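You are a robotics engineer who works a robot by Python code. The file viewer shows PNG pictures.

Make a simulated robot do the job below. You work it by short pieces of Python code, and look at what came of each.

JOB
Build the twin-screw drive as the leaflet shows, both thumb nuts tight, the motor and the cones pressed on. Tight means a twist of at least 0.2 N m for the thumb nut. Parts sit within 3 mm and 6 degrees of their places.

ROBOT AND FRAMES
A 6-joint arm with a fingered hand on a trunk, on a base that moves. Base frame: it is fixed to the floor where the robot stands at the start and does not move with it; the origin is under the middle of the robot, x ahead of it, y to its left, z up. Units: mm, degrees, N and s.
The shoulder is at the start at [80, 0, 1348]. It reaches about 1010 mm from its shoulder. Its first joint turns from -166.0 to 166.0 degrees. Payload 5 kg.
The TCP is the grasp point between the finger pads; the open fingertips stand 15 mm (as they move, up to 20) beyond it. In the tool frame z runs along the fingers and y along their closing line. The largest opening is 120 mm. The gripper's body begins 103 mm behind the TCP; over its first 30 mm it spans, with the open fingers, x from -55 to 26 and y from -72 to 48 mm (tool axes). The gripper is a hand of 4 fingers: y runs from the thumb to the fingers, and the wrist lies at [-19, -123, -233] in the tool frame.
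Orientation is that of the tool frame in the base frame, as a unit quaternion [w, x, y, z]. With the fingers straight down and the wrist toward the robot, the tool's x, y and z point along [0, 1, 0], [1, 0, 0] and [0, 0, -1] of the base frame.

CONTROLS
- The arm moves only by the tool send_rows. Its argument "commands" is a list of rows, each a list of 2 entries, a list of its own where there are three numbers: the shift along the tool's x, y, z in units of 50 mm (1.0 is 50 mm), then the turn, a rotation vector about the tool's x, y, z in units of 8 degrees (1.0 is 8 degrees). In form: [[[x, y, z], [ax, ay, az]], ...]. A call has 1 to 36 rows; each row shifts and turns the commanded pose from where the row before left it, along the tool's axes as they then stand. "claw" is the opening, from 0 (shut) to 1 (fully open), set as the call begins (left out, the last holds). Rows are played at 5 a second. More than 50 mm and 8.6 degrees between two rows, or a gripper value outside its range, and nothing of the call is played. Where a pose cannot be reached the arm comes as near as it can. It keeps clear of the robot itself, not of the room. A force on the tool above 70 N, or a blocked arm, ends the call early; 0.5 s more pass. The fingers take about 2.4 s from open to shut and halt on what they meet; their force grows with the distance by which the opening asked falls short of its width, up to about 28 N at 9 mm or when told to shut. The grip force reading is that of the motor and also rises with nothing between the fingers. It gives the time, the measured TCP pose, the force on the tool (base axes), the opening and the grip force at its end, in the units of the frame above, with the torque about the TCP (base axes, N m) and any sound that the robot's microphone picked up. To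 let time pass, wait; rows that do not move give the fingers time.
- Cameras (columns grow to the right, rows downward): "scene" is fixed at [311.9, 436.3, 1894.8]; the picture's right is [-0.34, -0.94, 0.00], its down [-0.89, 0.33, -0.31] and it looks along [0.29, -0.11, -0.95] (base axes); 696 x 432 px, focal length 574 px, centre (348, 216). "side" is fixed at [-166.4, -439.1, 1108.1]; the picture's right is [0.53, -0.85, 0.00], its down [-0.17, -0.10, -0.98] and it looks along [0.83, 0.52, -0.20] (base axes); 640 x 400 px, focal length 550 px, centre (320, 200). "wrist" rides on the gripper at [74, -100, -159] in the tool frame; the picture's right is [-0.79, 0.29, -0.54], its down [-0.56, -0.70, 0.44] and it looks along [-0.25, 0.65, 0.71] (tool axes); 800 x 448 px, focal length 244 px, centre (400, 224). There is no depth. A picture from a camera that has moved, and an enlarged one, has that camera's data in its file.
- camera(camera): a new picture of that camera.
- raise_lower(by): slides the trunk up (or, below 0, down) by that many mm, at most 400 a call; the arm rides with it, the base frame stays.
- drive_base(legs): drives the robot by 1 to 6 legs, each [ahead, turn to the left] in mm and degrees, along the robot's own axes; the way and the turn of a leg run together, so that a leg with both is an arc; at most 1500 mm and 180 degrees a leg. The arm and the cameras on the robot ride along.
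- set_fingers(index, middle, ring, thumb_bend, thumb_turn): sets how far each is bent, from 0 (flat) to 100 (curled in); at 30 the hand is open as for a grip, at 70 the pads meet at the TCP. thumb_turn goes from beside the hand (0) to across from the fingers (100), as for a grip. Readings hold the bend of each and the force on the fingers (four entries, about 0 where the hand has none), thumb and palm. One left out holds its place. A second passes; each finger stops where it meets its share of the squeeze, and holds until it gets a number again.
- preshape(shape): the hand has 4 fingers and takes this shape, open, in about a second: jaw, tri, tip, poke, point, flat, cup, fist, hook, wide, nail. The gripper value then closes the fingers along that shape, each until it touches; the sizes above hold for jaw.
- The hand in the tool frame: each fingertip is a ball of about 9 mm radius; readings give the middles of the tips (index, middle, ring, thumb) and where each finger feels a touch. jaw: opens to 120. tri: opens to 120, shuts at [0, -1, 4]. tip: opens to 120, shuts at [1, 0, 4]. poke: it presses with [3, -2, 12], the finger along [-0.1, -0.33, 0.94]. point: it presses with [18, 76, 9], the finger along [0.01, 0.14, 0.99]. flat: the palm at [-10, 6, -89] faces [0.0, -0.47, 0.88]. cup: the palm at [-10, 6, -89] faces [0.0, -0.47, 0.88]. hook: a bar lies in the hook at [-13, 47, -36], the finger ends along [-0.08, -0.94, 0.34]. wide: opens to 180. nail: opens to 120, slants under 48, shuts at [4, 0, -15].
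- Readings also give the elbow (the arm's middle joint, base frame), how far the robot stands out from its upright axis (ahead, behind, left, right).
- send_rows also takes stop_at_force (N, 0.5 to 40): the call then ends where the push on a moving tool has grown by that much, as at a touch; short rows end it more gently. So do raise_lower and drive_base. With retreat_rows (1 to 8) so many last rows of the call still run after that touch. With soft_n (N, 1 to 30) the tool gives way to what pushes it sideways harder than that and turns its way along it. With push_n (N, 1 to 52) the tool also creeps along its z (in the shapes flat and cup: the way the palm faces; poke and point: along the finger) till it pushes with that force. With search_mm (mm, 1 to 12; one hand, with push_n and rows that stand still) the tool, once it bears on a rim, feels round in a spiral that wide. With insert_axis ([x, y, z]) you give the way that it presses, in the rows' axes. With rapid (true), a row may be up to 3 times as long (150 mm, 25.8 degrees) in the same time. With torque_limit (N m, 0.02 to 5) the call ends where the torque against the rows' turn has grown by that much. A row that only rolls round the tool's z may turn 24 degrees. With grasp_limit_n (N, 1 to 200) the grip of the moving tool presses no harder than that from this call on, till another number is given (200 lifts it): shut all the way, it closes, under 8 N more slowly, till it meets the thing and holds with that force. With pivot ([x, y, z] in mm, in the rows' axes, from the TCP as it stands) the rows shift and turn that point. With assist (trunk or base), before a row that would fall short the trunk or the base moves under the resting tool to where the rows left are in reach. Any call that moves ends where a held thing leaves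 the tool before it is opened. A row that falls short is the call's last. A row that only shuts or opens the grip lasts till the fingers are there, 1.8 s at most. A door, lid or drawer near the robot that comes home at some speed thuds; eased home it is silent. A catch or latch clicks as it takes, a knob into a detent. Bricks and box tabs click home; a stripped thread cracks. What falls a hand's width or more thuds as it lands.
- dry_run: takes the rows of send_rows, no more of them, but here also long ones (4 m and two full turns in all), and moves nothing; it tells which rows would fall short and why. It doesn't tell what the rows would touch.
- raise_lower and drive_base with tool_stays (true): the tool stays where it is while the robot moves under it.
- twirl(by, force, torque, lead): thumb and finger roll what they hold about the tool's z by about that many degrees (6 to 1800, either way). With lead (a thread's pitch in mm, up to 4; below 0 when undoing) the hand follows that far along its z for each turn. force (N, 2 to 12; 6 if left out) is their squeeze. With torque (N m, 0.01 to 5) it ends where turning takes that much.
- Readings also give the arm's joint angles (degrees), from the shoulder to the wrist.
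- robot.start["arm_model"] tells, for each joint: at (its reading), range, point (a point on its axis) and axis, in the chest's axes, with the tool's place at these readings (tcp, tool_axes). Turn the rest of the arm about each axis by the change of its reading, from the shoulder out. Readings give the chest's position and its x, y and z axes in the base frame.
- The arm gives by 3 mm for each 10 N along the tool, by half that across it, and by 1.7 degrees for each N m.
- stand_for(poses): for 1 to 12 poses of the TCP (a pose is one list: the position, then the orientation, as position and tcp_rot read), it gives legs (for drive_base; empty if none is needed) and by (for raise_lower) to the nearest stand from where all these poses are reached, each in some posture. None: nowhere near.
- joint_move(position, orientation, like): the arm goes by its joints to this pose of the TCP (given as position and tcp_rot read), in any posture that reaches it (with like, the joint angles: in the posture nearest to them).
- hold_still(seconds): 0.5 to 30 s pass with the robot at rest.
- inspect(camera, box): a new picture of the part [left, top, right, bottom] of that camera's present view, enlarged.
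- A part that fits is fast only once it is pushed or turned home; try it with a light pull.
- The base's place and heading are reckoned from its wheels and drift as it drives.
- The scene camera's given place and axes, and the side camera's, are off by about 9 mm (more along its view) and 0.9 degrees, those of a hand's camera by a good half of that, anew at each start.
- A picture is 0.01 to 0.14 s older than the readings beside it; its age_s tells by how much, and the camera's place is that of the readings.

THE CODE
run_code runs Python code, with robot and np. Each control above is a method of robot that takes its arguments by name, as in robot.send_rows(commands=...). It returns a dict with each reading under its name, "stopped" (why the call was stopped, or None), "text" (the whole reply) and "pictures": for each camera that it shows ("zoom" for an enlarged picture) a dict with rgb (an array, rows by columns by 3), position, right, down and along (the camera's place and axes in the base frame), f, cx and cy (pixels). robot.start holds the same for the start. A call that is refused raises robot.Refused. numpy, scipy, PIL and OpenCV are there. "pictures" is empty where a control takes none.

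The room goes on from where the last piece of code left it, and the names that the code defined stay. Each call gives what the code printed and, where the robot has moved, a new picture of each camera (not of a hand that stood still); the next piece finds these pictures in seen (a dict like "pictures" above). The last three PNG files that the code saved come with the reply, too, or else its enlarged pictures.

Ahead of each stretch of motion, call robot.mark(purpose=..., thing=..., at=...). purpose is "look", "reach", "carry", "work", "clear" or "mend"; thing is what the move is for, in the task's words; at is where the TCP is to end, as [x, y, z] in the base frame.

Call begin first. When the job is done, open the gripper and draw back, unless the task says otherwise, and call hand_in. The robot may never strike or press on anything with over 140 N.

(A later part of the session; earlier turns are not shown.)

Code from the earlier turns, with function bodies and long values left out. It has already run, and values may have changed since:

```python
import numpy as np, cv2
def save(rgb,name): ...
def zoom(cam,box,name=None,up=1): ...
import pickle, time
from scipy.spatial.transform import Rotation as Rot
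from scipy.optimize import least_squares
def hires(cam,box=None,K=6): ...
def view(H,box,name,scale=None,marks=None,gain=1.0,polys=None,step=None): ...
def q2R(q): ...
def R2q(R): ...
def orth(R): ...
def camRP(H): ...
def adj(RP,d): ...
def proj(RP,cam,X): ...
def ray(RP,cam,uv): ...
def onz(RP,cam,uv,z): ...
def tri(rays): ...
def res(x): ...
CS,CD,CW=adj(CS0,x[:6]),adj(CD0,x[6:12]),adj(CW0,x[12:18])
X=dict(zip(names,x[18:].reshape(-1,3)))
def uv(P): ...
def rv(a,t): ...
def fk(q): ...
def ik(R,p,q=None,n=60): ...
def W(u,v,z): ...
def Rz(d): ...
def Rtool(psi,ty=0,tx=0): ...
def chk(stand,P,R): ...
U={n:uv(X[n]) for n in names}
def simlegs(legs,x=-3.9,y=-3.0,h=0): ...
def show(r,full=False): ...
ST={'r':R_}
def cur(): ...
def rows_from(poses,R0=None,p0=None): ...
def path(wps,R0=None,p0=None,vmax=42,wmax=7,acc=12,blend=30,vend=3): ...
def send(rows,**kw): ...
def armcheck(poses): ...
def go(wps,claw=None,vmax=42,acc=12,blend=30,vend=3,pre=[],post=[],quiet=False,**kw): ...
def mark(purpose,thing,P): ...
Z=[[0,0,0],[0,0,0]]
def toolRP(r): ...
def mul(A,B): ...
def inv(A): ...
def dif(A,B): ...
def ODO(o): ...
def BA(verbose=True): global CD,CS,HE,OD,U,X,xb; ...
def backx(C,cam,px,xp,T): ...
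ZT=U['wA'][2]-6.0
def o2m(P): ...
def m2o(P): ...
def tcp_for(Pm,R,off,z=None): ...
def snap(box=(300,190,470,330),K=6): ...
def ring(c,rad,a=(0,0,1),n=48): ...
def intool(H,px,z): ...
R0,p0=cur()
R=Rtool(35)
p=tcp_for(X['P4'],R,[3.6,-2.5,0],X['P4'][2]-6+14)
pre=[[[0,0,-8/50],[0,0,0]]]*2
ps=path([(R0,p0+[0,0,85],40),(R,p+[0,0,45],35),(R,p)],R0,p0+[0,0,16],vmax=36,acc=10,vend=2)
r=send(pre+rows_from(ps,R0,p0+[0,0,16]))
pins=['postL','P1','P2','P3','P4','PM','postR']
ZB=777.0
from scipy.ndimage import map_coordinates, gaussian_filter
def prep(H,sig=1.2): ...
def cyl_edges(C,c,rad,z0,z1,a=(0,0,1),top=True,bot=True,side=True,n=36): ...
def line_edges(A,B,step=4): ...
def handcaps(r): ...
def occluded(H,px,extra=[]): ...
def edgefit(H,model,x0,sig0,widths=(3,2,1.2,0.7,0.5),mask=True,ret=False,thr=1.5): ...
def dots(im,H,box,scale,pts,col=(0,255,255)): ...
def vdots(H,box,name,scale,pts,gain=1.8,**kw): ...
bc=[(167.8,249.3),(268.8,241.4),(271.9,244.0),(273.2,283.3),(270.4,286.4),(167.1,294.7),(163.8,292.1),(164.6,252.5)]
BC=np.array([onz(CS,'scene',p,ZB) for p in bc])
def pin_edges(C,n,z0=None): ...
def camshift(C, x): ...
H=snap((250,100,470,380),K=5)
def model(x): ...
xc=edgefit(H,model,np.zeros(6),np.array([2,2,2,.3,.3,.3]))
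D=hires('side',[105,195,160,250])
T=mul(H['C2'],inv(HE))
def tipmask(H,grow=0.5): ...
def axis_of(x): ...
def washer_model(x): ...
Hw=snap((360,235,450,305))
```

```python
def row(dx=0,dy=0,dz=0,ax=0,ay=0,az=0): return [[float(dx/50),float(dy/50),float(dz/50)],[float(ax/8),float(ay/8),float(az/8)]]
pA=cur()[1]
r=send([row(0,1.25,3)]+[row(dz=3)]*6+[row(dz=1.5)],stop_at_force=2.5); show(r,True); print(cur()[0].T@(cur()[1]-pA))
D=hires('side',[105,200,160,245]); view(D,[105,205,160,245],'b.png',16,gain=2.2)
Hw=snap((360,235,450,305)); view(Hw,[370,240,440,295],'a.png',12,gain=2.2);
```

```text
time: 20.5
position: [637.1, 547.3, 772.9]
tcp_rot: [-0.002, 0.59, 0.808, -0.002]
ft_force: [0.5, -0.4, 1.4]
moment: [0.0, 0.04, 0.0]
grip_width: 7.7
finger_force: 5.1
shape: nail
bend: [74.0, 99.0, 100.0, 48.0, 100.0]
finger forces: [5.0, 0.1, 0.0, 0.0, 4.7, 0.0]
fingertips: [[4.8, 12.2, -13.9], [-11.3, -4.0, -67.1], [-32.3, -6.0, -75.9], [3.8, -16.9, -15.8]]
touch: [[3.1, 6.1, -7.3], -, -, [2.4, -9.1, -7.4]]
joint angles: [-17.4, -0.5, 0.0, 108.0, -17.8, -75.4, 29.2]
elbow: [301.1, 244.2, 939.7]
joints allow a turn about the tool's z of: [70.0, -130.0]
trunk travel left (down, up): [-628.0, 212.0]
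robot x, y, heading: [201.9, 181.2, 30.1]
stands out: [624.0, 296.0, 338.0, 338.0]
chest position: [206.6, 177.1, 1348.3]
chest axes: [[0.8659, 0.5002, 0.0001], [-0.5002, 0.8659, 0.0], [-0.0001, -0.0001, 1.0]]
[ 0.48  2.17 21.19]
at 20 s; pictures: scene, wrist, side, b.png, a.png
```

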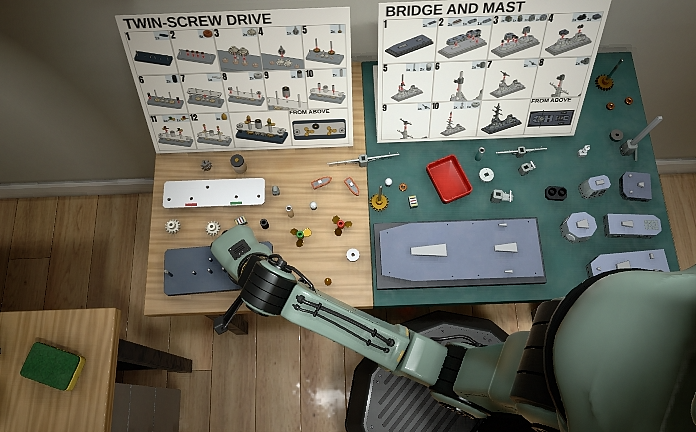

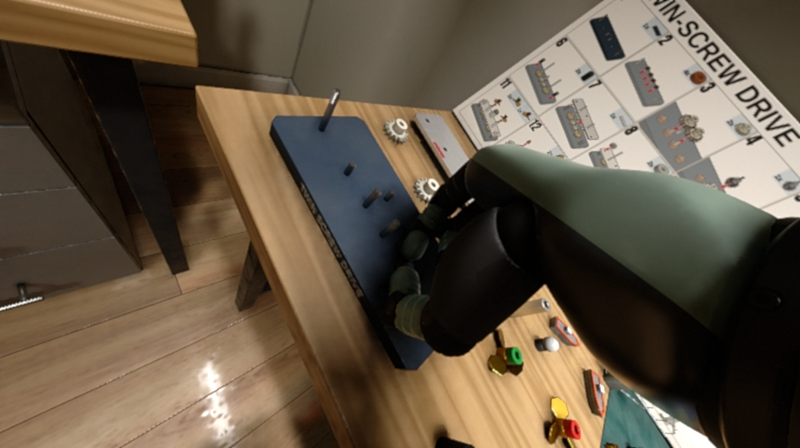

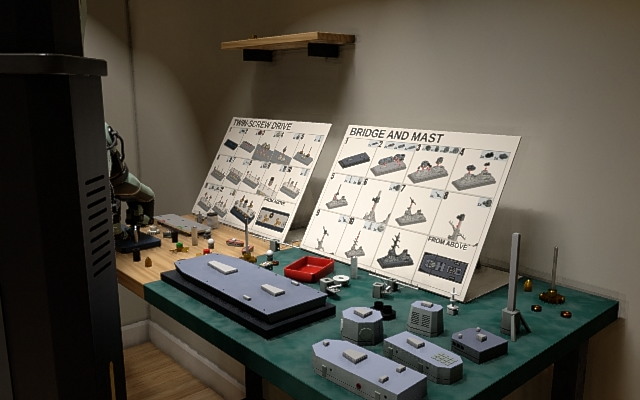

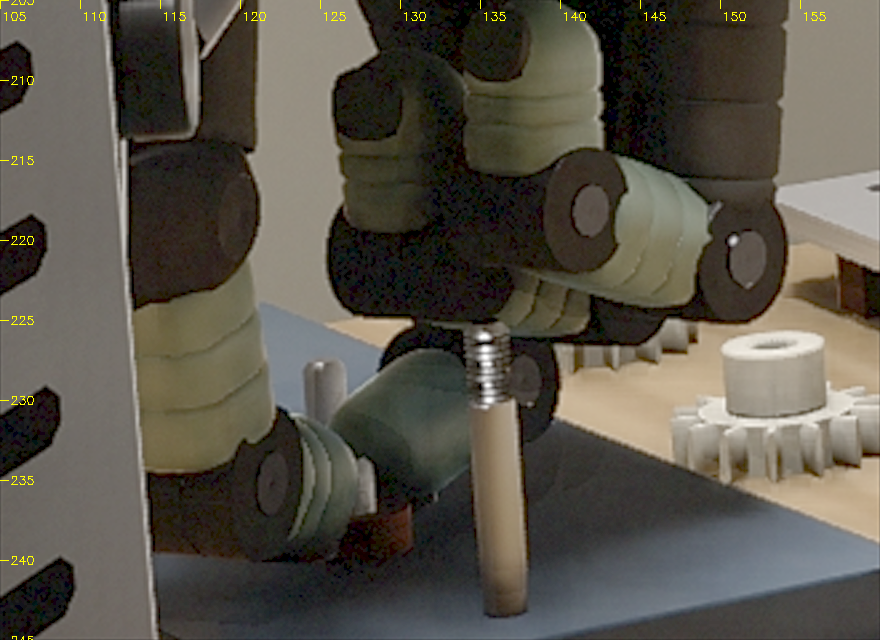

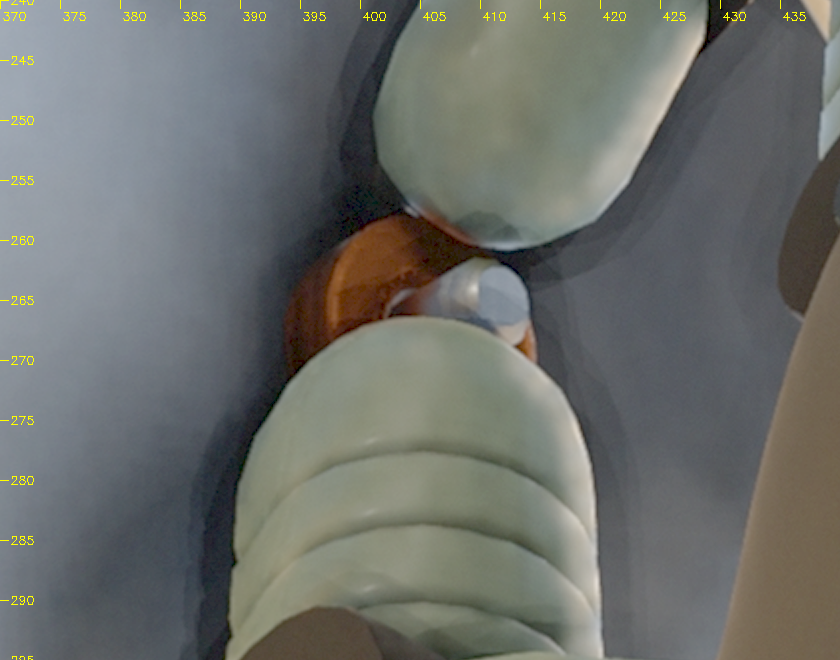

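```python
ZT=760.3
from scipy.spatial import cKDTree
from matplotlib.path import Path as MP
```

```text
Traceback (most recent call last):
  File "code26", line 4, in <module>
    from matplotlib.path import Path as MP
ModuleNotFoundError: No module named 'matplotlib'
at 20 s; pictures: none, as the robot has not moved
```

```python
ZT=760.3
OB={}
def ocyl(c,rad,z0,z1):
    pts=[]
    for z in np.linspace(z0,z1,max(2,int((z1-z0)/3)+1)): pts.append(ring([c[0],c[1],z],rad,n=max(8,int(rad*2))))
    for q in np.arange(0,rad,4): pts.append(ring([c[0],c[1],z1],q,n=max(4,int(q*2))))
    return np.vstack(pts)
def opoly(P,z0,z1,st=4):
    P=np.array(P)[:,:2]; pts=[]
    for A,B in zip(P,np.roll(P,-1,0)):
        for t in np.linspace(0,1,int(np.linalg.norm(B-A)/3)+2):
            for z in np.linspace(z0,z1,max(2,int((z1-z0)/5)+1)): pts.append([*(A+(B-A)*t),z])
    for a in np.arange(P[:,0].min(),P[:,0].max(),st):
        for b in np.arange(P[:,1].min(),P[:,1].max(),st):
            if cv2.pointPolygonTest(P.astype(np.float32),(float(a),float(b)),False)>0: pts.append([a,b,z1])
    return np.array(pts)
def sc(px,h): return onz(CS,'scene',px,ZT+h)
def pc(px,h,rad,hh=None): return ocyl(sc(px,h),rad,ZT,ZT+(hh or h))
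def pp(pxs,h,hh=None,st=4): return opoly([sc(p,h) for p in pxs],ZT,ZT+(hh or h),st)
OB['radome1']=pc((388.5,181.7),18,8,26); OB['radome2']=pc((313.3,205),18,8,26); OB['light']=pc((275.5,190),18,10,25)
OB['flag1']=pp([(408.6,196.2),(415.7,195.3),(417.9,205.3),(410.7,206.5)],14); OB['flag2']=pp([(234.2,220),(243.6,215.3),(246.7,221.5),(237.1,226)],14)
OB['boat1']=pp([(311,183),(327,176.5),(332,177.5),(329,183),(313.5,189)],12,16); OB['boat2']=pp([(344,180),(349.5,177),(359,189.5),(359,195.5),(353,193)],12,16)
OB['yard1']=np.vstack([pp([(327.2,163),(399,153.2),(399,155),(327.2,165)],22,32),pc((363.2,158),27,12)])
OB['yard2']=np.vstack([pp([(496,152),(547,147.5),(547,149.5),(496,154)],22,32),pc((521.8,150),27,12)])
OB['tray']=pp([(425.5,165),(453,153.5),(473,190),(444.5,202)],22); OB['deck']=pp([(374,222),(538,215),(548,281),(377,288)],25,40,8)
OB['dome']=pc((486.5,175),14,16); OB['rad1']=pp([(493,189),(513,190),(513,202),(494,198)],28); OB['rad2']=pp([(521,164),(531,160.5),(536.5,168),(525,172)],28)
OB['funnel']=pp([(545,186),(568,186),(568,200),(545,200)],10,22); OB['b1']=pc((600,182),55,26,62); OB['b2']=pp([(622,172),(650,173),(651,197),(624,198)],30,40); OB['b3']=pc((582,225),45,35,52); OB['b4']=pp([(606,213),(661,215),(663,234),(608,234)],30,38,8); OB['b5']=pp([(592,256),(664,250),(671,277),(594,283)],28,36,8)
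OB['antenna']=np.vstack([pc((588.9,145.6),48,6,48),pc((588.9,145.6),48,10,14)])
OB['mast']=np.vstack([ocyl(X['mast'],6.5,ZT,X['mast'][2]),ocyl(X['mast'],15,ZT,ZT+40),ocyl(X['mast']+W(-20,0,0),12,ZT,ZT+30),ocyl(X['mast']+W(-15,-25,0),10,ZT,ZT+20)])
def leaf(u0,u1,v0): return np.array([W(u,v0+s*0.5,ZT+5+s*0.866) for u in np.arange(u0,u1+1,5) for s in np.arange(0,303,5)]+[W(u,v,ZT+3) for u in (u0,u1) for v in np.arange(v0,v0+200,4)])
OB['leafR']=leaf(16,437,707); OB['leafL']=leaf(488,910,701)
OB['wall']=np.array([W(u,922,z) for u in np.arange(-250,150,6) for z in np.arange(760,1100,6)])
PC=np.array([sc(p,17.6) for p in [(166.8,181.4),(262.3,177.8),(264.7,180.0),(264.5,201.7),(262.0,204.3),(165.2,207.9),(162.7,205.6),(164.2,183.6)]]); print(uv(PC))
OB['plate']=opoly(PC,ZT+13,ZT+17.6); OB['base']=opoly(BC,ZT,ZB)
def part_ob(n,P,z0):
    k=n.rstrip('ABCD12') if n not in ('P1','P2','P3','P4') else 'pin'
    D={'w':[(8,6)],'g':[(16,8.5),(8,18.5)],'sh':[(20,8.5),(8,18.5),(3,93)],'sp':[(7,25)],'sl':[(6,42)],'nut':[(13,14)],'cone':[(7.5,12),(4,20)],'motor':[(14,41)],'pinion':[(12,14.5),(6,25),(2,36)],'red':[(23,10),(7,18)],'green':[(23,10),(7,18)]}[k]
    return np.vstack([ocyl(P,a,z0,z0+b) for a,b in D])
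for n in ['wB','wC','wD','g1','g2','shA','shB','spA','spB','slA','slB','nutA','nutB','coneA','coneB','motor','pinion','red','green']: OB[n]=part_ob(n,X[n],ZT)
for n in pins: OB[n]=ocyl(X[n],3,ZB,X[n][2])
OB['wA']=part_ob('wA',X['P4'],ZB)
def hand(shape,w,tips=None):
    h=w/2+9.5
    if shape=='nail':
        ti=np.array([4.3,h-0.5,-14.5]); tt=np.array([3,-h-1.5,-16.5]); ip=np.array([3,tt[1]-22,-24]); dip=ti+[0,15,-9]
        c=[(tt,ip,10.8),(ip,[2,-50,-64],12),([2,-50,-64],[0,-48,-120],17),(ti,dip,9.7),(dip,[5,max(48,dip[1]+10),-52],11),([5,50,-52],[5,35,-105],11.5)]
    else:
        ti=np.array([1,h,4]); tt=np.array([0,-h,3.]); ip=tt+[0,-12,-22]; dip=ti+[0,10,-18]
        c=[(tt,ip,10.8),(ip,[2,min(-45,ip[1]-5),-58],12),([2,-45,-58],[0,-48,-120],17),(ti,dip,9.7),(dip,[5,max(42,dip[1]+8),-48],11),([5,45,-48],[5,35,-105],11.5)]
    c+=[([-11,0,-37],[-11,38,-40],11),([-11,-4,-60],[-11,0,-37],11),([-11,38,-40],[-13,35,-100],11.5),([-33,-8,-48],[-33,31,-42],11),([-33,-8,-70],[-33,-8,-48],11),([-33,31,-42],[-36,30,-100],11.5)]
    for xx in (-40,-15,9): c+=[([xx,31,-113],[xx,-58,-135],19)]
    c+=[([-19,-50,-150],[-19,-123,-233],44),([-19,-123,-233],[-19,-123,-233.1],62),([77,-107,-166],[77,-107,-166.1],19),([77,-107,-166],[10,-90,-195],11)]
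    return [(np.array(a,float),np.array(b,float),r_) for a,b,r_ in c]
def clear(R,p,shape='nail',w=27,skip=(),extra=[],top=3):
    """clearance of the hand at an odometry-frame pose"""
    T=mul(OD,(R,p)); out=[]; caps=hand(shape,w)+extra
    for n,P in OB.items():
        if n in skip: continue
        Q=(P-T[1])@T[0]; Q=Q[(np.abs(Q[:,0])<160)&(Q[:,1]>-230)&(Q[:,1]<110)&(Q[:,2]>-330)&(Q[:,2]<130)]
        if not len(Q): continue
        best=(999,-1)
        for i,(a,b,rad) in enumerate(caps):
            a=np.array(a,float); d=np.array(b,float)-a; t=np.clip((Q-a)@d/(d@d),0,1); m=np.linalg.norm(Q-a-t[:,None]*d,axis=1).min()-rad
            if m<best[0]: best=(m,i)
        out.append((round(float(best[0]),1),n,best[1]))
    return sorted(out)[:top]
for n,rng in (('wB',range(-60,61,15)),('wC',range(-75,31,15)),('wD',range(-75,31,15))):
    print(n)
    for psi in rng:
        R=Rtool(psi); p=tcp_for(X[n],R,[3.5,-0.5,0],754); print('  ',psi,clear(R,p,skip=[n]),armcheck([(R,p)]))
for n in ('P1','P2','P3'):
    print(n)
    for psi in range(-15,61,15):
        R=Rtool(psi); p=tcp_for(X[n],R,[2.7,-2.7,0],772.5); print('  ',psi,clear(R,p,w=24,skip=[n,'base']),armcheck([(R,p)]))
```

```text
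77.   630.86 777.9 ]
 [679.17 631.53 777.9 ]
 [674.13 626.44 777.9 ]
 [673.95 578.72 777.9 ]
 [678.98 573.27 777.9 ]
 [876.42 572.73 777.9 ]
 [881.88 577.9  777.9 ]
 [882.07 626.16 777.9 ]]
wB
   -60 [(-8.8, 'shA', 2), (4.2, 'radome1', 0), (7.7, 'tray', 4)] {'margin': np.float64(13.6), 'elbow_z': 941, 'err': np.float64(0.0), 'q': array([  17.,   -0.,  104.,  -38., -101.,   81.])}
   -45 [(-2.7, 'shA', 1), (9.1, 'tray', 11), (10.4, 'radome1', 0)] {'margin': np.float64(23.1), 'elbow_z': 940, 'err': np.float64(0.0), 'q': array([ 19.,  -4., 109., -35., -92.,  68.])}
   -30 [(2.1, 'shA', 1), (6.4, 'tray', 11), (10.0, 'flag1', 0)] {'margin': np.float64(32.7), 'elbow_z': 940, 'err': np.float64(0.0), 'q': array([ 22.,  -8., 113., -30., -82.,  53.])}
   -15 [(4.1, 'flag1', 0), (6.1, 'tray', 11), (12.5, 'shA', 1)] {'margin': np.float64(32.1), 'elbow_z': 941, 'err': np.float64(0.0), 'q': array([ 27., -11., 115., -21., -74.,  36.])}
   0 [(-1.9, 'flag1', 0), (7.9, 'tray', 11), (9.0, 'yard1', 5)] {'margin': np.float64(31.1), 'elbow_z': 942, 'err': np.float64(0.0), 'q': array([ 33., -12., 116.,  -9., -68.,  15.])}
   15 [(-10.3, 'flag1', 0), (9.4, 'yard1', 5), (10.4, 'radome1', 3)] {'margin': np.float64(31.6), 'elbow_z': 942, 'err': np.float64(0.0), 'q': array([ 40., -11., 115.,   5., -67.,  -7.])}
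   30 [(-10.2, 'flag1', 0), (4.3, 'radome1', 3), (12.6, 'yard1', 5)] {'margin': np.float64(33.6), 'elbow_z': 940, 'err': np.float64(0.0), 'q': array([ 45.,  -9., 113.,  17., -71., -28.])}
   45 [(-10.0, 'flag1', 0), (-2.3, 'radome1', 3), (8.3, 'yard1', 11)] {'margin': np.float64(36.6), 'elbow_z': 939, 'err': np.float64(0.0), 'q': array([ 49.,  -6., 110.,  26., -78., -46.])}
   60 [(-9.4, 'radome1', 3), (-2.3, 'flag1', 0), (6.3, 'yard1', 11)] {'margin': np.float64(28.5), 'elbow_z': 940, 'err': np.float64(0.0), 'q': array([ 51.,  -2., 106.,  33., -86., -60.])}
wC
   -75 [(-9.0, 'leafR', 18), (-1.2, 'wD', 3), (25.4, 'nutB', 9)] {'margin': np.float64(47.2), 'elbow_z': 1018, 'err': np.float64(0.0), 'q': array([ 73.,  31.,  61., -29., -68.,  54.])}
   -60 [(-10.4, 'leafR', 17), (1.3, 'wD', 3), (21.5, 'shB', 3)] {'margin': np.float64(53.0), 'elbow_z': 1006, 'err': np.float64(0.0), 'q': array([ 76.,  28.,  65., -21., -62.,  36.])}
   -45 [(7.5, 'wD', 3), (11.6, 'mast', 15), (13.1, 'shB', 4)] {'margin': np.float64(57.0), 'elbow_z': 1002, 'err': np.float64(0.0), 'q': array([ 80.,  27.,  67.,  -9., -58.,  15.])}
   -30 [(-2.3, 'mast', 15), (4.5, 'shB', 4), (13.9, 'nutB', 1)] {'margin': np.float64(58.3), 'elbow_z': 1005, 'err': np.float64(0.0), 'q': array([ 83.,  27.,  66.,   4., -57.,  -7.])}
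   -15 [(-11.3, 'mast', 15), (-1.1, 'shB', 4), (5.4, 'nutB', 1)] {'margin': np.float64(56.7), 'elbow_z': 1014, 'err': np.float64(0.0), 'q': array([ 86.,  30.,  62.,  16., -58., -28.])}
   0 [(-8.9, 'mast', 15), (-6.5, 'shB', 5), (3.0, 'nutB', 1)] {'margin': np.float64(52.8), 'elbow_z': 1033, 'err': np.float64(0.0), 'q': array([ 88.,  34.,  55.,  26., -62., -48.])}
   15 [(-1.8, 'shB', 4), (3.9, 'mast', 15), (8.2, 'nutB', 1)] {'margin': np.float64(41.1), 'elbow_z': 1064, 'err': np.float64(0.0), 'q': array([ 90.,  40.,  43.,  34., -66., -67.])}
   30 [(2.9, 'shB', 4), (10.2, 'mast', 18), (18.2, 'nutB', 1)] {'margin': np.float64(9.9), 'elbow_z': 1152, 'err': np.float64(0.1), 'q': array([ 90.,  56.,  12.,  41., -62., -91.])}
wD
   -75 [(-3.0, 'wC', 0), (11.7, 'leafR', 18), (27.0, 'shB', 0)] {'margin': np.float64(48.1), 'elbow_z': 1045, 'err': np.float64(0.0), 'q': array([ 77.,  37.,  50., -29., -62.,  54.])}
   -60 [(-15.5, 'leafR', 17), (-0.9, 'wC', 0), (17.4, 'mast', 15)] {'margin': np.float64(53.6), 'elbow_z': 1031, 'err': np.float64(0.0), 'q': array([ 79.,  34.,  56., -20., -57.,  34.])}
   -45 [(4.4, 'mast', 15), (5.9, 'wC', 0), (9.4, 'leafR', 17)] {'margin': np.float64(55.2), 'elbow_z': 1026, 'err': np.float64(0.0), 'q': array([ 82.,  33.,  57.,  -7., -54.,  12.])}
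   -30 [(-1.2, 'mast', 15), (13.5, 'wC', 0), (25.2, 'nutB', 1)] {'margin': np.float64(53.3), 'elbow_z': 1031, 'err': np.float64(0.0), 'q': array([ 86.,  34.,  55.,   6., -52., -10.])}
   -15 [(4.9, 'mast', 15), (20.1, 'wC', 0), (25.2, 'shB', 4)] {'margin': np.float64(47.6), 'elbow_z': 1046, 'err': np.float64(0.0), 'q': array([ 88.,  37.,  50.,  19., -54., -33.])}
   0 [(15.7, 'shB', 4), (18.3, 'mast', 18), (26.2, 'wC', 0)] {'margin': np.float64(36.5), 'elbow_z': 1076, 'err': np.float64(0.0), 'q': array([ 90.,  43.,  38.,  30., -56., -54.])}
   15 [(-4.3, 'mast', 17), (7.3, 'shB', 4), (31.0, 'wC', 3)] {'margin': np.float64(18.9), 'elbow_z': 1170, 'err': np.float64(4.9), 'q': array([ 92.,  52.,  21.,  37., -58., -75.])}
   30 [(0.8, 'mast', 17), (1.8, 'shB', 4), (25.4, 'wC', 3)] {'margin': np.float64(11.3), 'elbow_z': 1214, 'err': np.float64(32.9), 'q': array([ 92.,  56.,  13.,  38., -64., -89.])}
P1
   -15 [(6.6, 'P2', 6), (12.6, 'PM', 3), (14.5, 'P3', 9)] {'margin': np.float64(16.3), 'elbow_z': 990, 'err': np.float64(0.0), 'q': array([-30.,  23.,  76., -37., -99.,  87.])}
   0 [(7.6, 'P2', 6), (15.4, 'PM', 11), (18.2, 'P3', 9)] {'margin': np.float64(23.7), 'elbow_z': 975, 'err': np.float64(0.0), 'q': array([-29.,  19.,  83., -36., -91.,  72.])}
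   15 [(8.9, 'P2', 7), (17.0, 'PM', 9), (19.1, 'P3', 10)] {'margin': np.float64(31.4), 'elbow_z': 965, 'err': np.float64(0.0), 'q': array([-27.,  15.,  88., -32., -84.,  58.])}
   30 [(11.3, 'P2', 7), (18.6, 'PM', 9), (22.2, 'P3', 9)] {'margin': np.float64(38.6), 'elbow_z': 958, 'err': np.float64(0.0), 'q': array([-24.,  12.,  93., -24., -76.,  41.])}
   45 [(10.1, 'P2', 0), (19.3, 'postL', 4), (20.2, 'PM', 9)] {'margin': np.float64(44.1), 'elbow_z': 955, 'err': np.float64(0.0), 'q': array([-21.,  10.,  95., -14., -71.,  23.])}
   60 [(3.7, 'P2', 0), (9.2, 'postL', 4), (18.4, 'P3', 1)] {'margin': np.float64(46.8), 'elbow_z': 954, 'err': np.float64(0.0), 'q': array([-16.,  10.,  95.,  -3., -68.,   4.])}
P2
   -15 [(-6.7, 'PM', 3), (3.8, 'P3', 6), (18.2, 'P1', 0)] {'margin': np.float64(14.8), 'elbow_z': 975, 'err': np.float64(0.0), 'q': array([ -29.,   19.,   83.,  -38., -100.,   84.])}
   0 [(-9.3, 'PM', 3), (4.6, 'P3', 7), (23.0, 'P1', 0)] {'margin': np.float64(22.6), 'elbow_z': 964, 'err': np.float64(0.0), 'q': array([-28.,  14.,  89., -36., -92.,  70.])}
   15 [(-5.5, 'PM', 3), (5.9, 'P3', 7), (21.4, 'P1', 3)] {'margin': np.float64(30.7), 'elbow_z': 955, 'err': np.float64(0.0), 'q': array([-26.,  11.,  94., -31., -84.,  56.])}
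   30 [(0.4, 'PM', 3), (8.3, 'P3', 7), (15.5, 'P1', 3)] {'margin': np.float64(38.0), 'elbow_z': 950, 'err': np.float64(0.0), 'q': array([-23.,   8.,  98., -23., -77.,  40.])}
   45 [(6.2, 'PM', 3), (7.3, 'P3', 0), (9.4, 'P1', 3)] {'margin': np.float64(43.4), 'elbow_z': 948, 'err': np.float64(0.0), 'q': array([-19.,   6., 100., -13., -72.,  21.])}
   60 [(1.5, 'P3', 0), (2.8, 'P1', 3), (11.0, 'PM', 6)] {'margin': np.float64(45.8), 'elbow_z': 948, 'err': np.float64(0.0), 'q': array([-14.,   6., 100.,  -1., -69.,   2.])}
P3
   -15 [(14.0, 'P4', 6), (15.4, 'P2', 0), (17.3, 'wA', 6)] {'margin': np.float64(14.0), 'elbow_z': 965, 'err': np.float64(0.0), 'q': array([ -28.,   15.,   88.,  -38., -101.,   82.])}
   0 [(14.5, 'P4', 6), (14.9, 'PM', 3), (17.4, 'wA', 6)] {'margin': np.float64(22.1), 'elbow_z': 955, 'err': np.float64(0.0), 'q': array([-27.,  11.,  94., -36., -93.,  69.])}
   15 [(7.9, 'PM', 3), (15.5, 'P4', 7), (16.1, 'wA', 0)] {'margin': np.float64(30.4), 'elbow_z': 949, 'err': np.float64(0.0), 'q': array([-25.,   7.,  99., -31., -85.,  54.])}
   30 [(0.3, 'PM', 3), (11.2, 'wA', 0), (13.0, 'P2', 3)] {'margin': np.float64(37.8), 'elbow_z': 945, 'err': np.float64(0.0), 'q': array([-21.,   4., 102., -23., -77.,  38.])}
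   45 [(-5.3, 'PM', 3), (6.2, 'wA', 0), (6.9, 'P2', 3)] {'margin': np.float64(42.9), 'elbow_z': 944, 'err': np.float64(0.0), 'q': array([-17.,   3., 104., -12., -72.,  19.])}
   60 [(-3.4, 'PM', 3), (0.8, 'P2', 3), (1.3, 'wA', 0)] {'margin': np.float64(43.0), 'elbow_z': 944, 'err': np.float64(0.0), 'q': array([-12.,   3., 104.,   0., -70.,  -0.])}
at 20 s; pictures: none, as the robot has not moved
```

```python
def pathclear(ps,shape='nail',w=27,skip=(),extra=[],start=0):
    R0,p0=cur(); allp=[]
    for (Ra,pa),(Rb,pb) in zip([(R0,p0)]+ps[:-1],ps):
        n=int(np.ceil(np.linalg.norm(pb-pa)/12))
        for t in np.linspace(0,1,n+1)[1:]: allp.append((orth(Ra*(1-t)+Rb*t),pa*(1-t)+pb*t))
    best={}
    for R,p in allp[start:]:
        for d,n,i in clear(R,p,shape,w,skip,extra,top=4):
            if n not in best or d<best[n][0]: best[n]=(d,n,i,uv(p).round(0).tolist())
    return sorted(best.values())[:4]
for psi in (-26,-22,-18):
    R=Rtool(psi); p=tcp_for(X['wB'],R,[3.5,-0.5,0],754); print(psi,clear(R,p,skip=['wB'],top=4))
R0,p0=cur(); R=Rtool(-22); p=tcp_for(X['wB'],R,[3.5,-0.5,0],775)
wps=[(R0,p0+[0,0,75],35),(Rtool(-15),W(470,560,885),50),(R,p+[0,0,100],30),(R,p)]
ps=path(wps,vmax=40,acc=10,vend=2); print(len(ps),armcheck(ps),pathclear(ps,skip=['base','wA','P4','wB']))
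```

```text
-26 [(4.7, 'shA', 1), (6.1, 'tray', 11), (8.5, 'flag1', 0), (17.5, 'radome1', 0)]
-22 [(6.0, 'tray', 11), (6.9, 'flag1', 0), (7.4, 'shA', 1), (18.9, 'radome1', 0)]
-18 [(5.3, 'flag1', 0), (6.0, 'tray', 11), (10.3, 'shA', 1), (17.8, 'yard1', 5)]
19 {'margin': np.float64(13.7), 'elbow_z': 939, 'err': np.float64(0.0), 'q': array([ 25.,  -9., 117., -25., -81.,  43.])} [(10.4, 'postR', 9, [713.0, 444.0, 782.0]), (13.7, 'flag1', 0, [381.0, 605.0, 775.0]), (14.7, 'P3', 3, [713.0, 444.0, 782.0]), (18.0, 'shA', 2, [381.0, 605.0, 785.0])]
at 20 s; pictures: none, as the robot has not moved
```

```python
mark('clear','washer',p0+[0,0,40])
r=send([Z],claw=26/120); show(r)
mark('reach','washer',p-[0,0,21])
r=go(wps,vmax=40,acc=10,vend=2)
def fitw(H,n,rad=8,h=6,rin=3.6,zb=None,sig=3,mask=True):
    """fit a standing ring-shaped part by its edges; returns its bottom centre in the tool frame"""
    zb=ZT if zb is None else zb
    def model(x):
        c=[X[n][0]+x[0],X[n][1]+x[1],zb]; E=cyl_edges(H['C'],c,rad,0.3,h-0.3,top='far',n=60)
        if rin: E+=cyl_edges(H['C'],c,rin,h,h,bot=False,side=False,n=30)
        return H['C'],E
    x=edgefit(H,model,[0,0],np.array([sig,sig]),mask=mask,widths=(4,2.5,1.2,.7,.5)); T=mul(OD,H['T']); return T[0].T@(np.array([X[n][0]+x[0],X[n][1]+x[1],zb])-T[1])
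H=snap((335,235,460,305)); w=fitw(H,'wB',mask=tipmask(H)); print(w)
vdots(H,[345,235,445,305],'a.png',10,H['all'],gain=1.6)
S=hires('scene',[160,240,275,305]); view(S,[160,240,275,305],'b.png',8,gain=1.4);
```

```text
t 21.8 uvz [712.63 444.22 772.4 ] F [0.7, -0.3, 0.0] M [-0.01, 0.04, -0.01] w 25.7 gf 0.0 stopped None
t 26.1 uvz [378.79 605.88 778.  ] F [-0.6, 0.1, -0.4] M [0.0, 0.03, -0.03] w 25.8 gf 0.1 stopped None
  rows 19 err [ 0.53 -2.26  3.  ] [-0.52 -0.24  0.21] {'margin': np.float64(13.8), 'elbow_z': 939, 'err': np.float64(0.0), 'q': array([ 25.,  -9., 117., -25., -81.,  43.])}
  fit n=52/96 med 0.16 px x [-1.71  0.61] sd [0.05 0.08]
[ 4.55 -4.39 16.95]
at 26 s; pictures: scene, wrist, side, a.png, b.png
```

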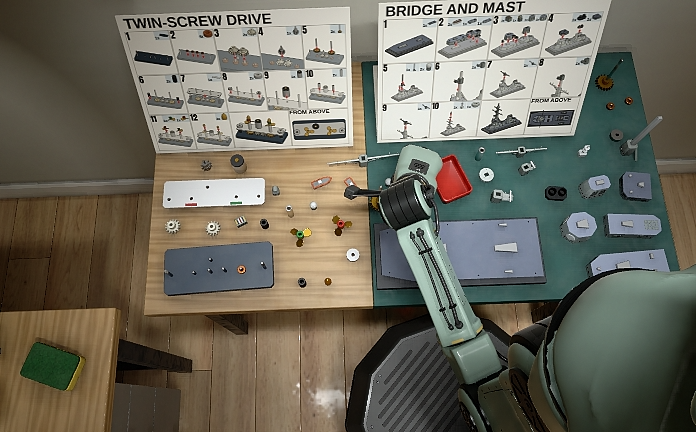

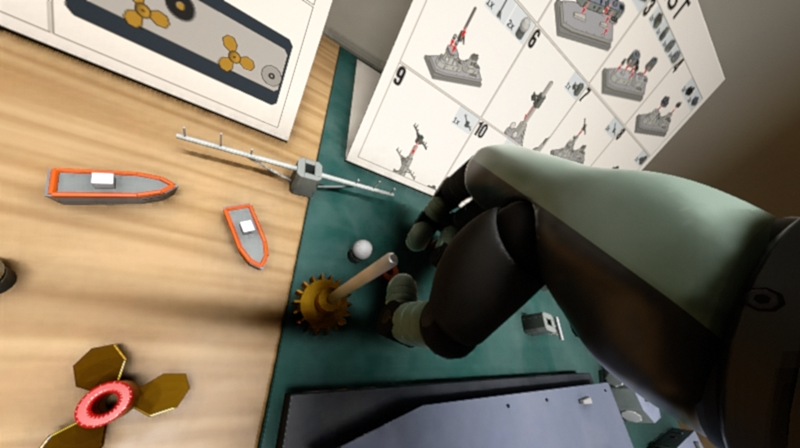

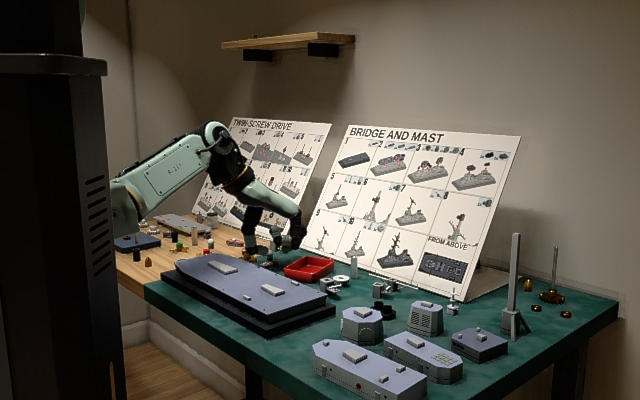

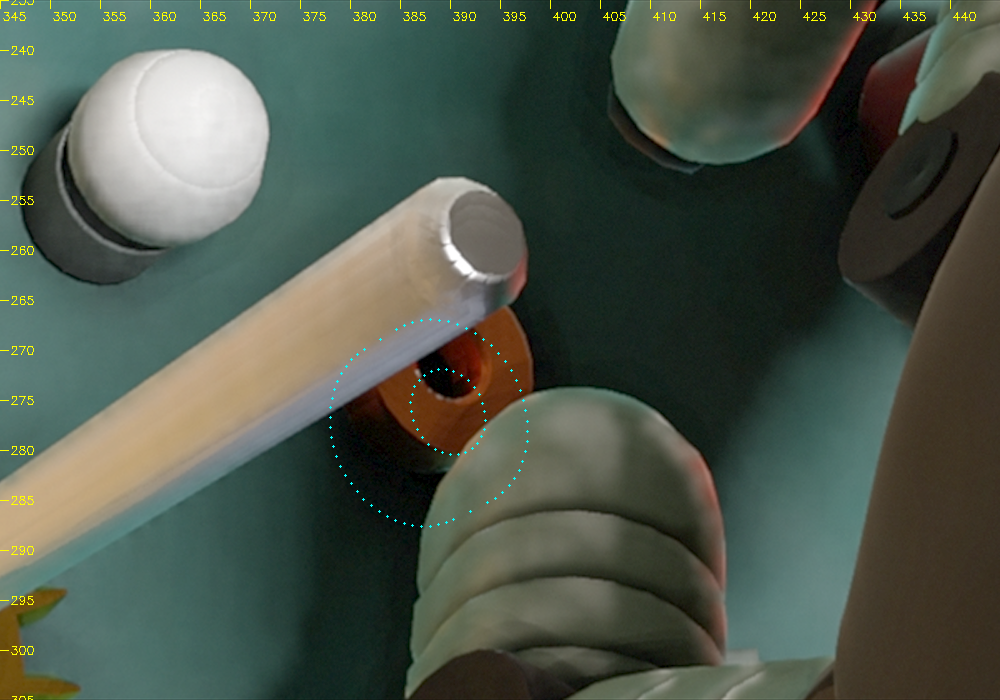

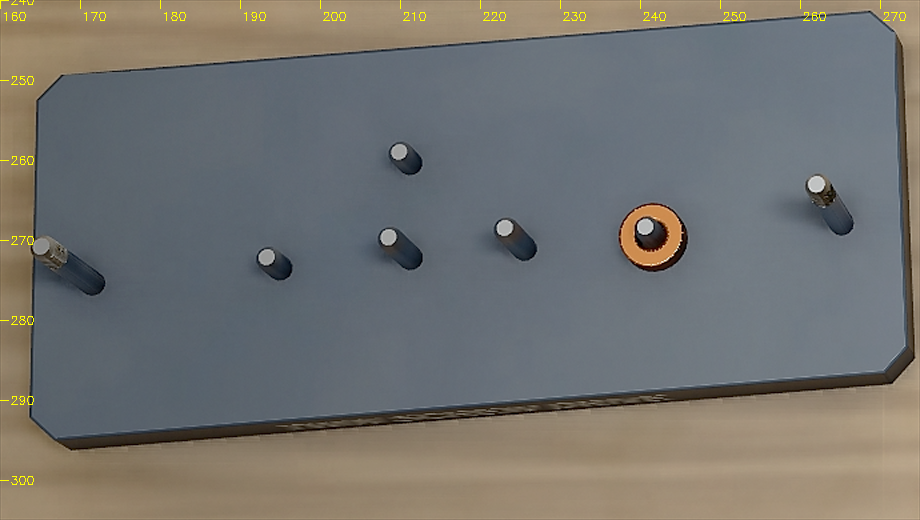

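```python
w=intool(H,(390.3,270.7),ZT+6); print(w, intool(H,(393.5,258.3),X['shA'][2]), (lambda T:T[0].T@(X['shA']-T[1]))(mul(OD,H['T'])),(lambda T:T[0].T@(X['wB']-T[1]))(mul(OD,H['T'])))
import re
def drytips(rows):
    t=robot.dry_run(commands=rows); m=re.search(r'base frame\): (\[\[.*\]\])',t['text']); return np.array(eval(m.group(1))),t
a,t=drytips([Z]); print(t); print(a-(cur()[1]+np.array(r['fingertips'])@cur()[0].T))
b,t=drytips([row(dz=-1000)]); print(t['text']); print((b-a).mean(0)/1000, -cur()[0][:,2]*1000)
```

```text
[ 5.87  0.34 10.99] [ 41.73 -46.99 -76.51] [ 41.49 -50.03 -76.53] [ 5.13 -2.62 10.87]
{'stopped': None, 'text': 'every row is in reach\nfingertips at the last pose, as now bent (base frame): [[711.0, 171.0, 792.0], [681.0, 176.0, 833.0], [664.0, 162.0, 843.0], [675.0, 199.0, 793.0]]', 'every row is in reach': '', 'fingertips at the last pose, as now bent (base frame)': [[711.0, 171.0, 792.0], [681.0, 176.0, 833.0], [664.0, 162.0, 843.0], [675.0, 199.0, 793.0]], 'pictures': {}}
[[-0.11  1.81 -1.29]
 [-0.08  0.81 -1.51]
 [ 0.43  1.51 -0.66]
 [-0.63  1.79 -0.88]]
would fall short: row 1 (row 1: joint 5 at its end (1 is at the shoulder); short by 795.0 mm and 0.0 degrees; no clear posture reaches the last pose from here; with assist the robot looks for a place from which the rows are in reach)
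fingertips at the last pose, as now bent (base frame): [[708.0, 176.0, 1792.0], [678.0, 181.0, 1833.0], [661.0, 167.0, 1843.0], [672.0, 204.0, 1793.0]]
[-0.    0.01  1.  ] [ -4.29   9.03 999.95]
at 26 s; pictures: scene, wrist, side
```

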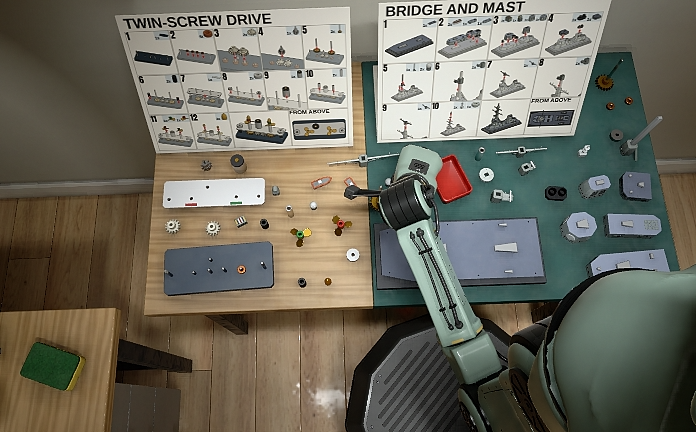

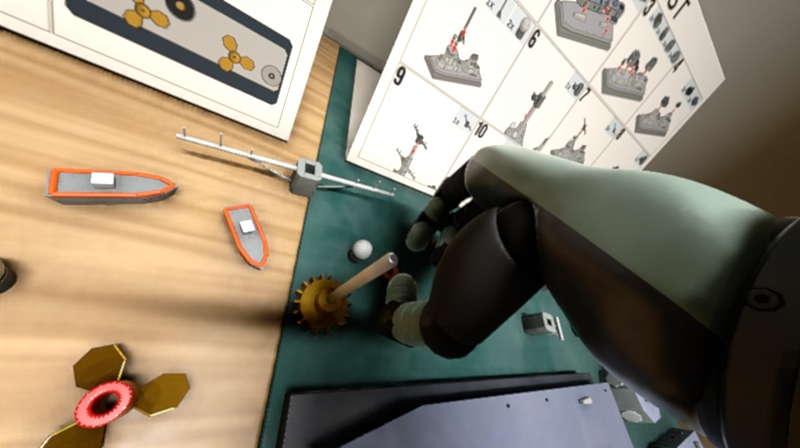

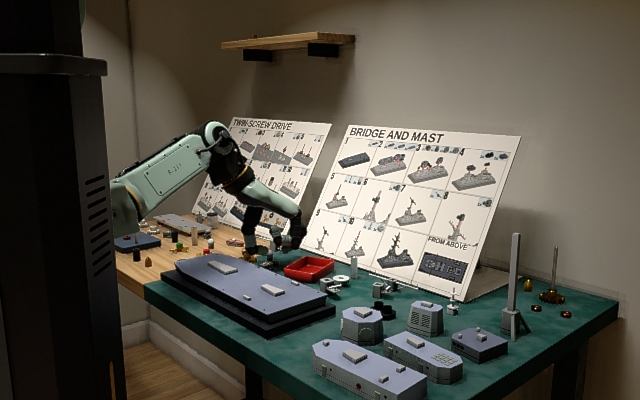

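```python
def cmd():
    """commanded pose, from dry runs"""
    a,_=drytips([Z]); b,_=drytips([row(dz=-2000)]); c,_=drytips([row(dy=2000)])
    z=-(b-a).mean(0); y=(c-a).mean(0); R=orth(np.array([np.cross(y,z)/2000,y,z]).T/2000)
    return R,(a-np.array(ST['r']['fingertips'])@R.T).mean(0)
def go(wps,claw=None,vmax=42,acc=12,blend=30,vend=3,pre=[],post=[],quiet=False,**kw):
    R0,p0=cmd(); ps=path(wps,R0,p0,vmax=vmax,acc=acc,blend=blend,vend=vend); rows=pre+rows_from(ps,R0,p0)+post
    assert len(rows)<=36,len(rows)
    a=armcheck(ps)
    if a['margin']<-0.5 or a['err']>1: raise RuntimeError(str(a))
    if claw is not None: kw['claw']=float(claw)
    r=send(rows,**kw); R,p=cur()
    if not quiet:
        show(r); print('  rows',len(rows),'err',p-wps[-1][1],np.degrees(Rot.from_matrix(R@wps[-1][0].T).as_rotvec()),a)
    return r
def tips(r): print('  tips',r['fingertips'][0],r['fingertips'][3],'touch',re.search(r'touch: (.*)',r['text']).group(1) if 'touch:' in r['text'] else None,'ff',r['finger forces'])
Rc,pc_=cmd(); print(dif((Rc,pc_),cur()))
p=pc_+Rc@np.array([w[0]-3.3,w[1]+1.8,0])+[0,0,-(w[2]+6+6)+3.5]
print(clear(Rtool(-22),cur()[1]+(p-pc_)+Rc@[0,-3,0]-[0,0,3.5],skip=['wB'],top=4))
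r=go([(Rtool(-22),p+[0,0,12],8),(Rtool(-22),p)],vmax=10,acc=6,vend=2)
r=send([Z]*4,push_n=3); show(r); tips(r)
```

```text
Traceback (most recent call last):
  File "code31", line 18, in <module>
    Rc,pc_=cmd(); print(dif((Rc,pc_),cur()))
           ~~~^^
  File "code31", line 4, in cmd
    a,_=drytips([Z]); b,_=drytips([row(dz=-2000)]); c,_=drytips([row(dy=2000)])
                          ~~~~~~~^^^^^^^^^^^^^^^^^
  File "code30", line 5, in drytips
    t=robot.dry_run(commands=rows); m=re.search(r'base frame\): (\[\[.*\]\])',t['text']); return np.array(eval(m.group(1))),t
Refused: -40.0 is not a number from -30 to 30
at 26 s; pictures: scene, wrist, side
```

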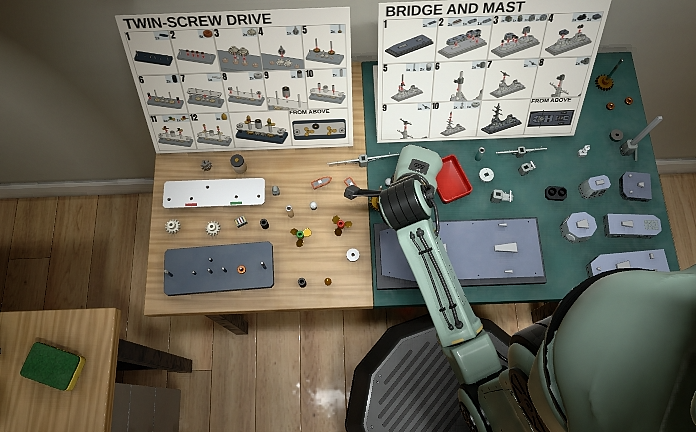

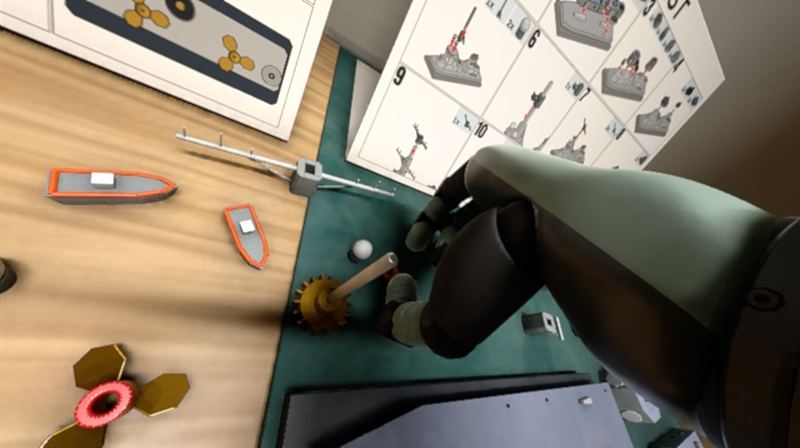

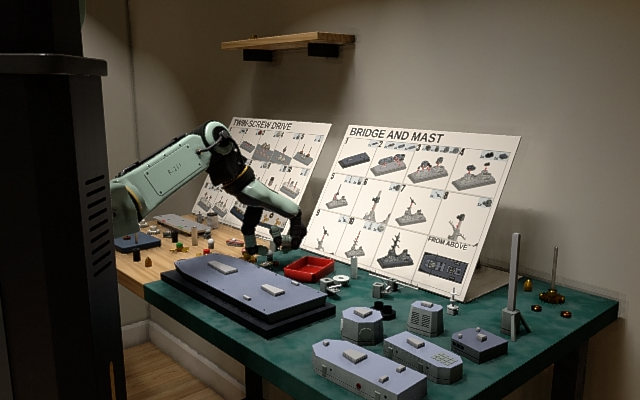

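```python
def cmd():
    """commanded pose, from dry runs"""
    a,_=drytips([Z]); b,_=drytips([row(dz=-1000)]); c,_=drytips([row(dy=1000)])
    z=-(b-a).mean(0)/1000; y=(c-a).mean(0)/1000; R=orth(np.array([np.cross(y,z),y,z]).T)
    return R,(a-np.array(ST['r']['fingertips'])@R.T).mean(0)
t0=time.time(); Rc,pc_=cmd(); print(dif((Rc,pc_),cur()),time.time()-t0)
p=pc_+Rc@np.array([w[0]-3.3,w[1]+1.8,0])+[0,0,-(w[2]+6+6)+3.5]
print(clear(Rtool(-22),cur()[1]+(p-pc_)+Rc@[0,-3,0]-[0,0,3.5],skip=['wB'],top=4))
r=go([(Rtool(-22),p+[0,0,12],8),(Rtool(-22),p)],vmax=10,acc=6,vend=2)
r=send([Z]*4,push_n=3); show(r); tips(r)
H=snap((345,235,460,305)); view(H,[355,235,445,295],'a.png',10,gain=1.8,marks=[proj(HE,'wrist',[3.3,-1.8,-12])]);
```

```text
[-1.17  1.14 -1.07 -0.2  -0.13 -0.07] 1.2904009819030762
[(6.9, 'tray', 11), (7.0, 'shA', 1), (7.7, 'flag1', 0), (17.4, 'radome1', 0)]
t 27.3 uvz [381.95 607.93 758.5 ] F [0.3, 0.3, -0.3] M [-0.01, 0.04, 0.02] w 25.8 gf 0.1 stopped None
  rows 4 err [-0.25  0.14  1.06] [ 0.15 -0.05  0.06] {'margin': np.float64(30.6), 'elbow_z': 940, 'err': np.float64(0.0), 'q': array([ 25.,  -9., 114., -26., -78.,  44.])}
t 28.4 uvz [382.36 608.23 753.9 ] F [-0.1, -0.1, 0.6] M [-0.01, -0.02, -0.03] w 26.2 gf 0.0 stopped None
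  tips [3.7, 22.5, -15.1] [3.0, -22.7, -16.1] touch [[9.6, 16.3, -6.1], -, -, -] ff [1.5, 0.1, 0.0, 0.0, 0.0, 0.0]
at 28 s; pictures: scene, wrist, side, a.png
```

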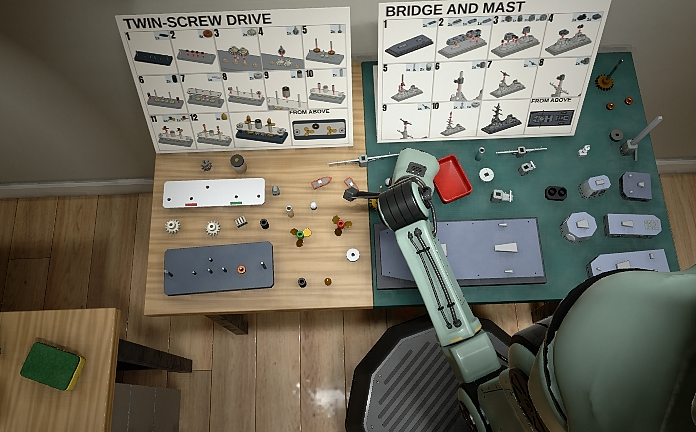

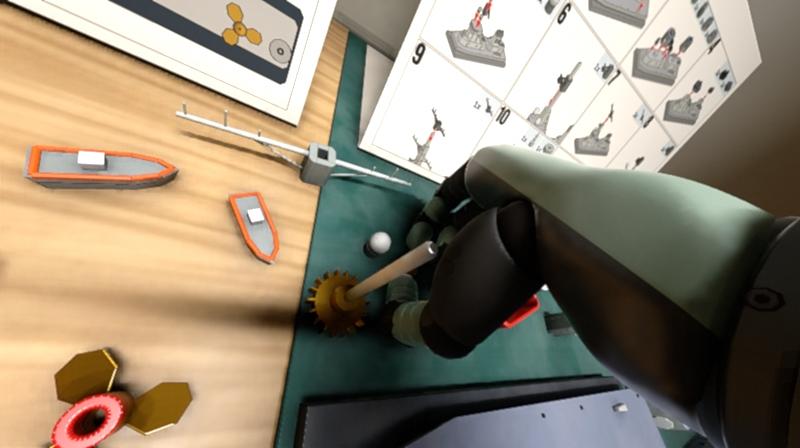

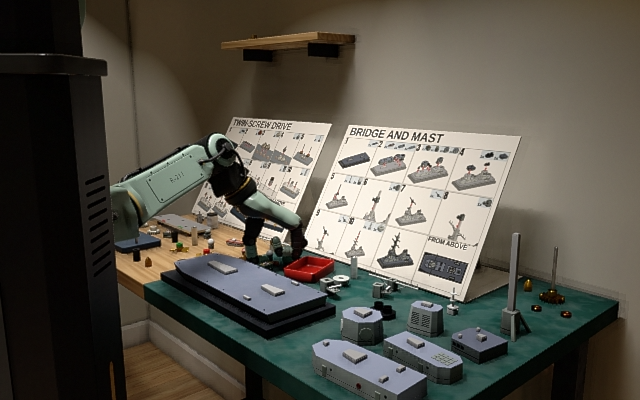

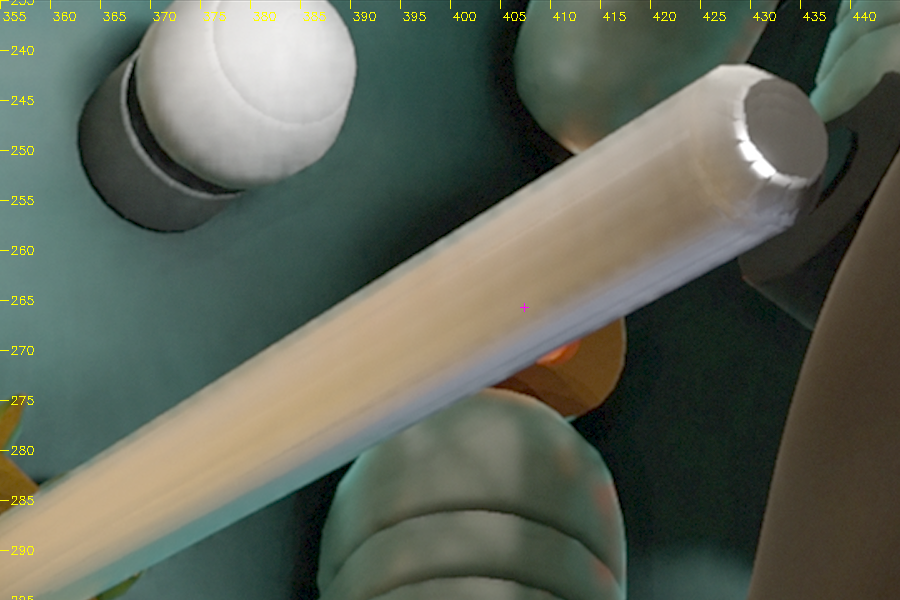

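```python
print(intool(H,(409,266.7),ZT+6))
r=send([Z],claw=0,grasp_limit_n=5,push_n=3); show(r); tips(r)
del OB['wB']
R0,p0=cur(); R=Rtool(6); p=tcp_for(X['P3'],R,[2.7,-2.7,0],X['P3'][2]-5+9)
wps=[(R0,p0+[-2,-3,135],25),(Rtool(-5),W(600,510,885),60),(R,p+[0,0,40],30),(R,p)]
ps=path(wps,vmax=38,acc=8,vend=2); print(len(ps),armcheck(ps),pathclear(ps,w=14,skip=['P3']))
```

```text
[  2.41  -2.57 -13.21]
t 29.7 uvz [382.21 607.75 753.4 ] F [0.0, -0.4, 1.5] M [0.03, -0.02, 0.0] w 10.4 gf 5.2 stopped None
  tips [5.4, 12.8, -15.1] [3.0, -16.9, -16.8] touch [[2.7, 6.7, -10.1], -, -, [1.8, -9.4, -12.5]] ff [4.1, 0.0, 0.0, 0.0, 3.7, 0.1]
21 {'margin': np.float64(10.1), 'elbow_z': 940, 'err': np.float64(0.0), 'q': array([-26.,  10., 101., -34., -94.,  60.])} [(8.5, 'flag1', 0, [382.0, 608.0, 761.0]), (11.3, 'shA', 1, [382.0, 608.0, 761.0]), (11.8, 'tray', 11, [382.0, 608.0, 761.0]), (13.1, 'radome1', 0, [382.0, 608.0, 761.0])]
at 30 s; pictures: scene, wrist, side
```

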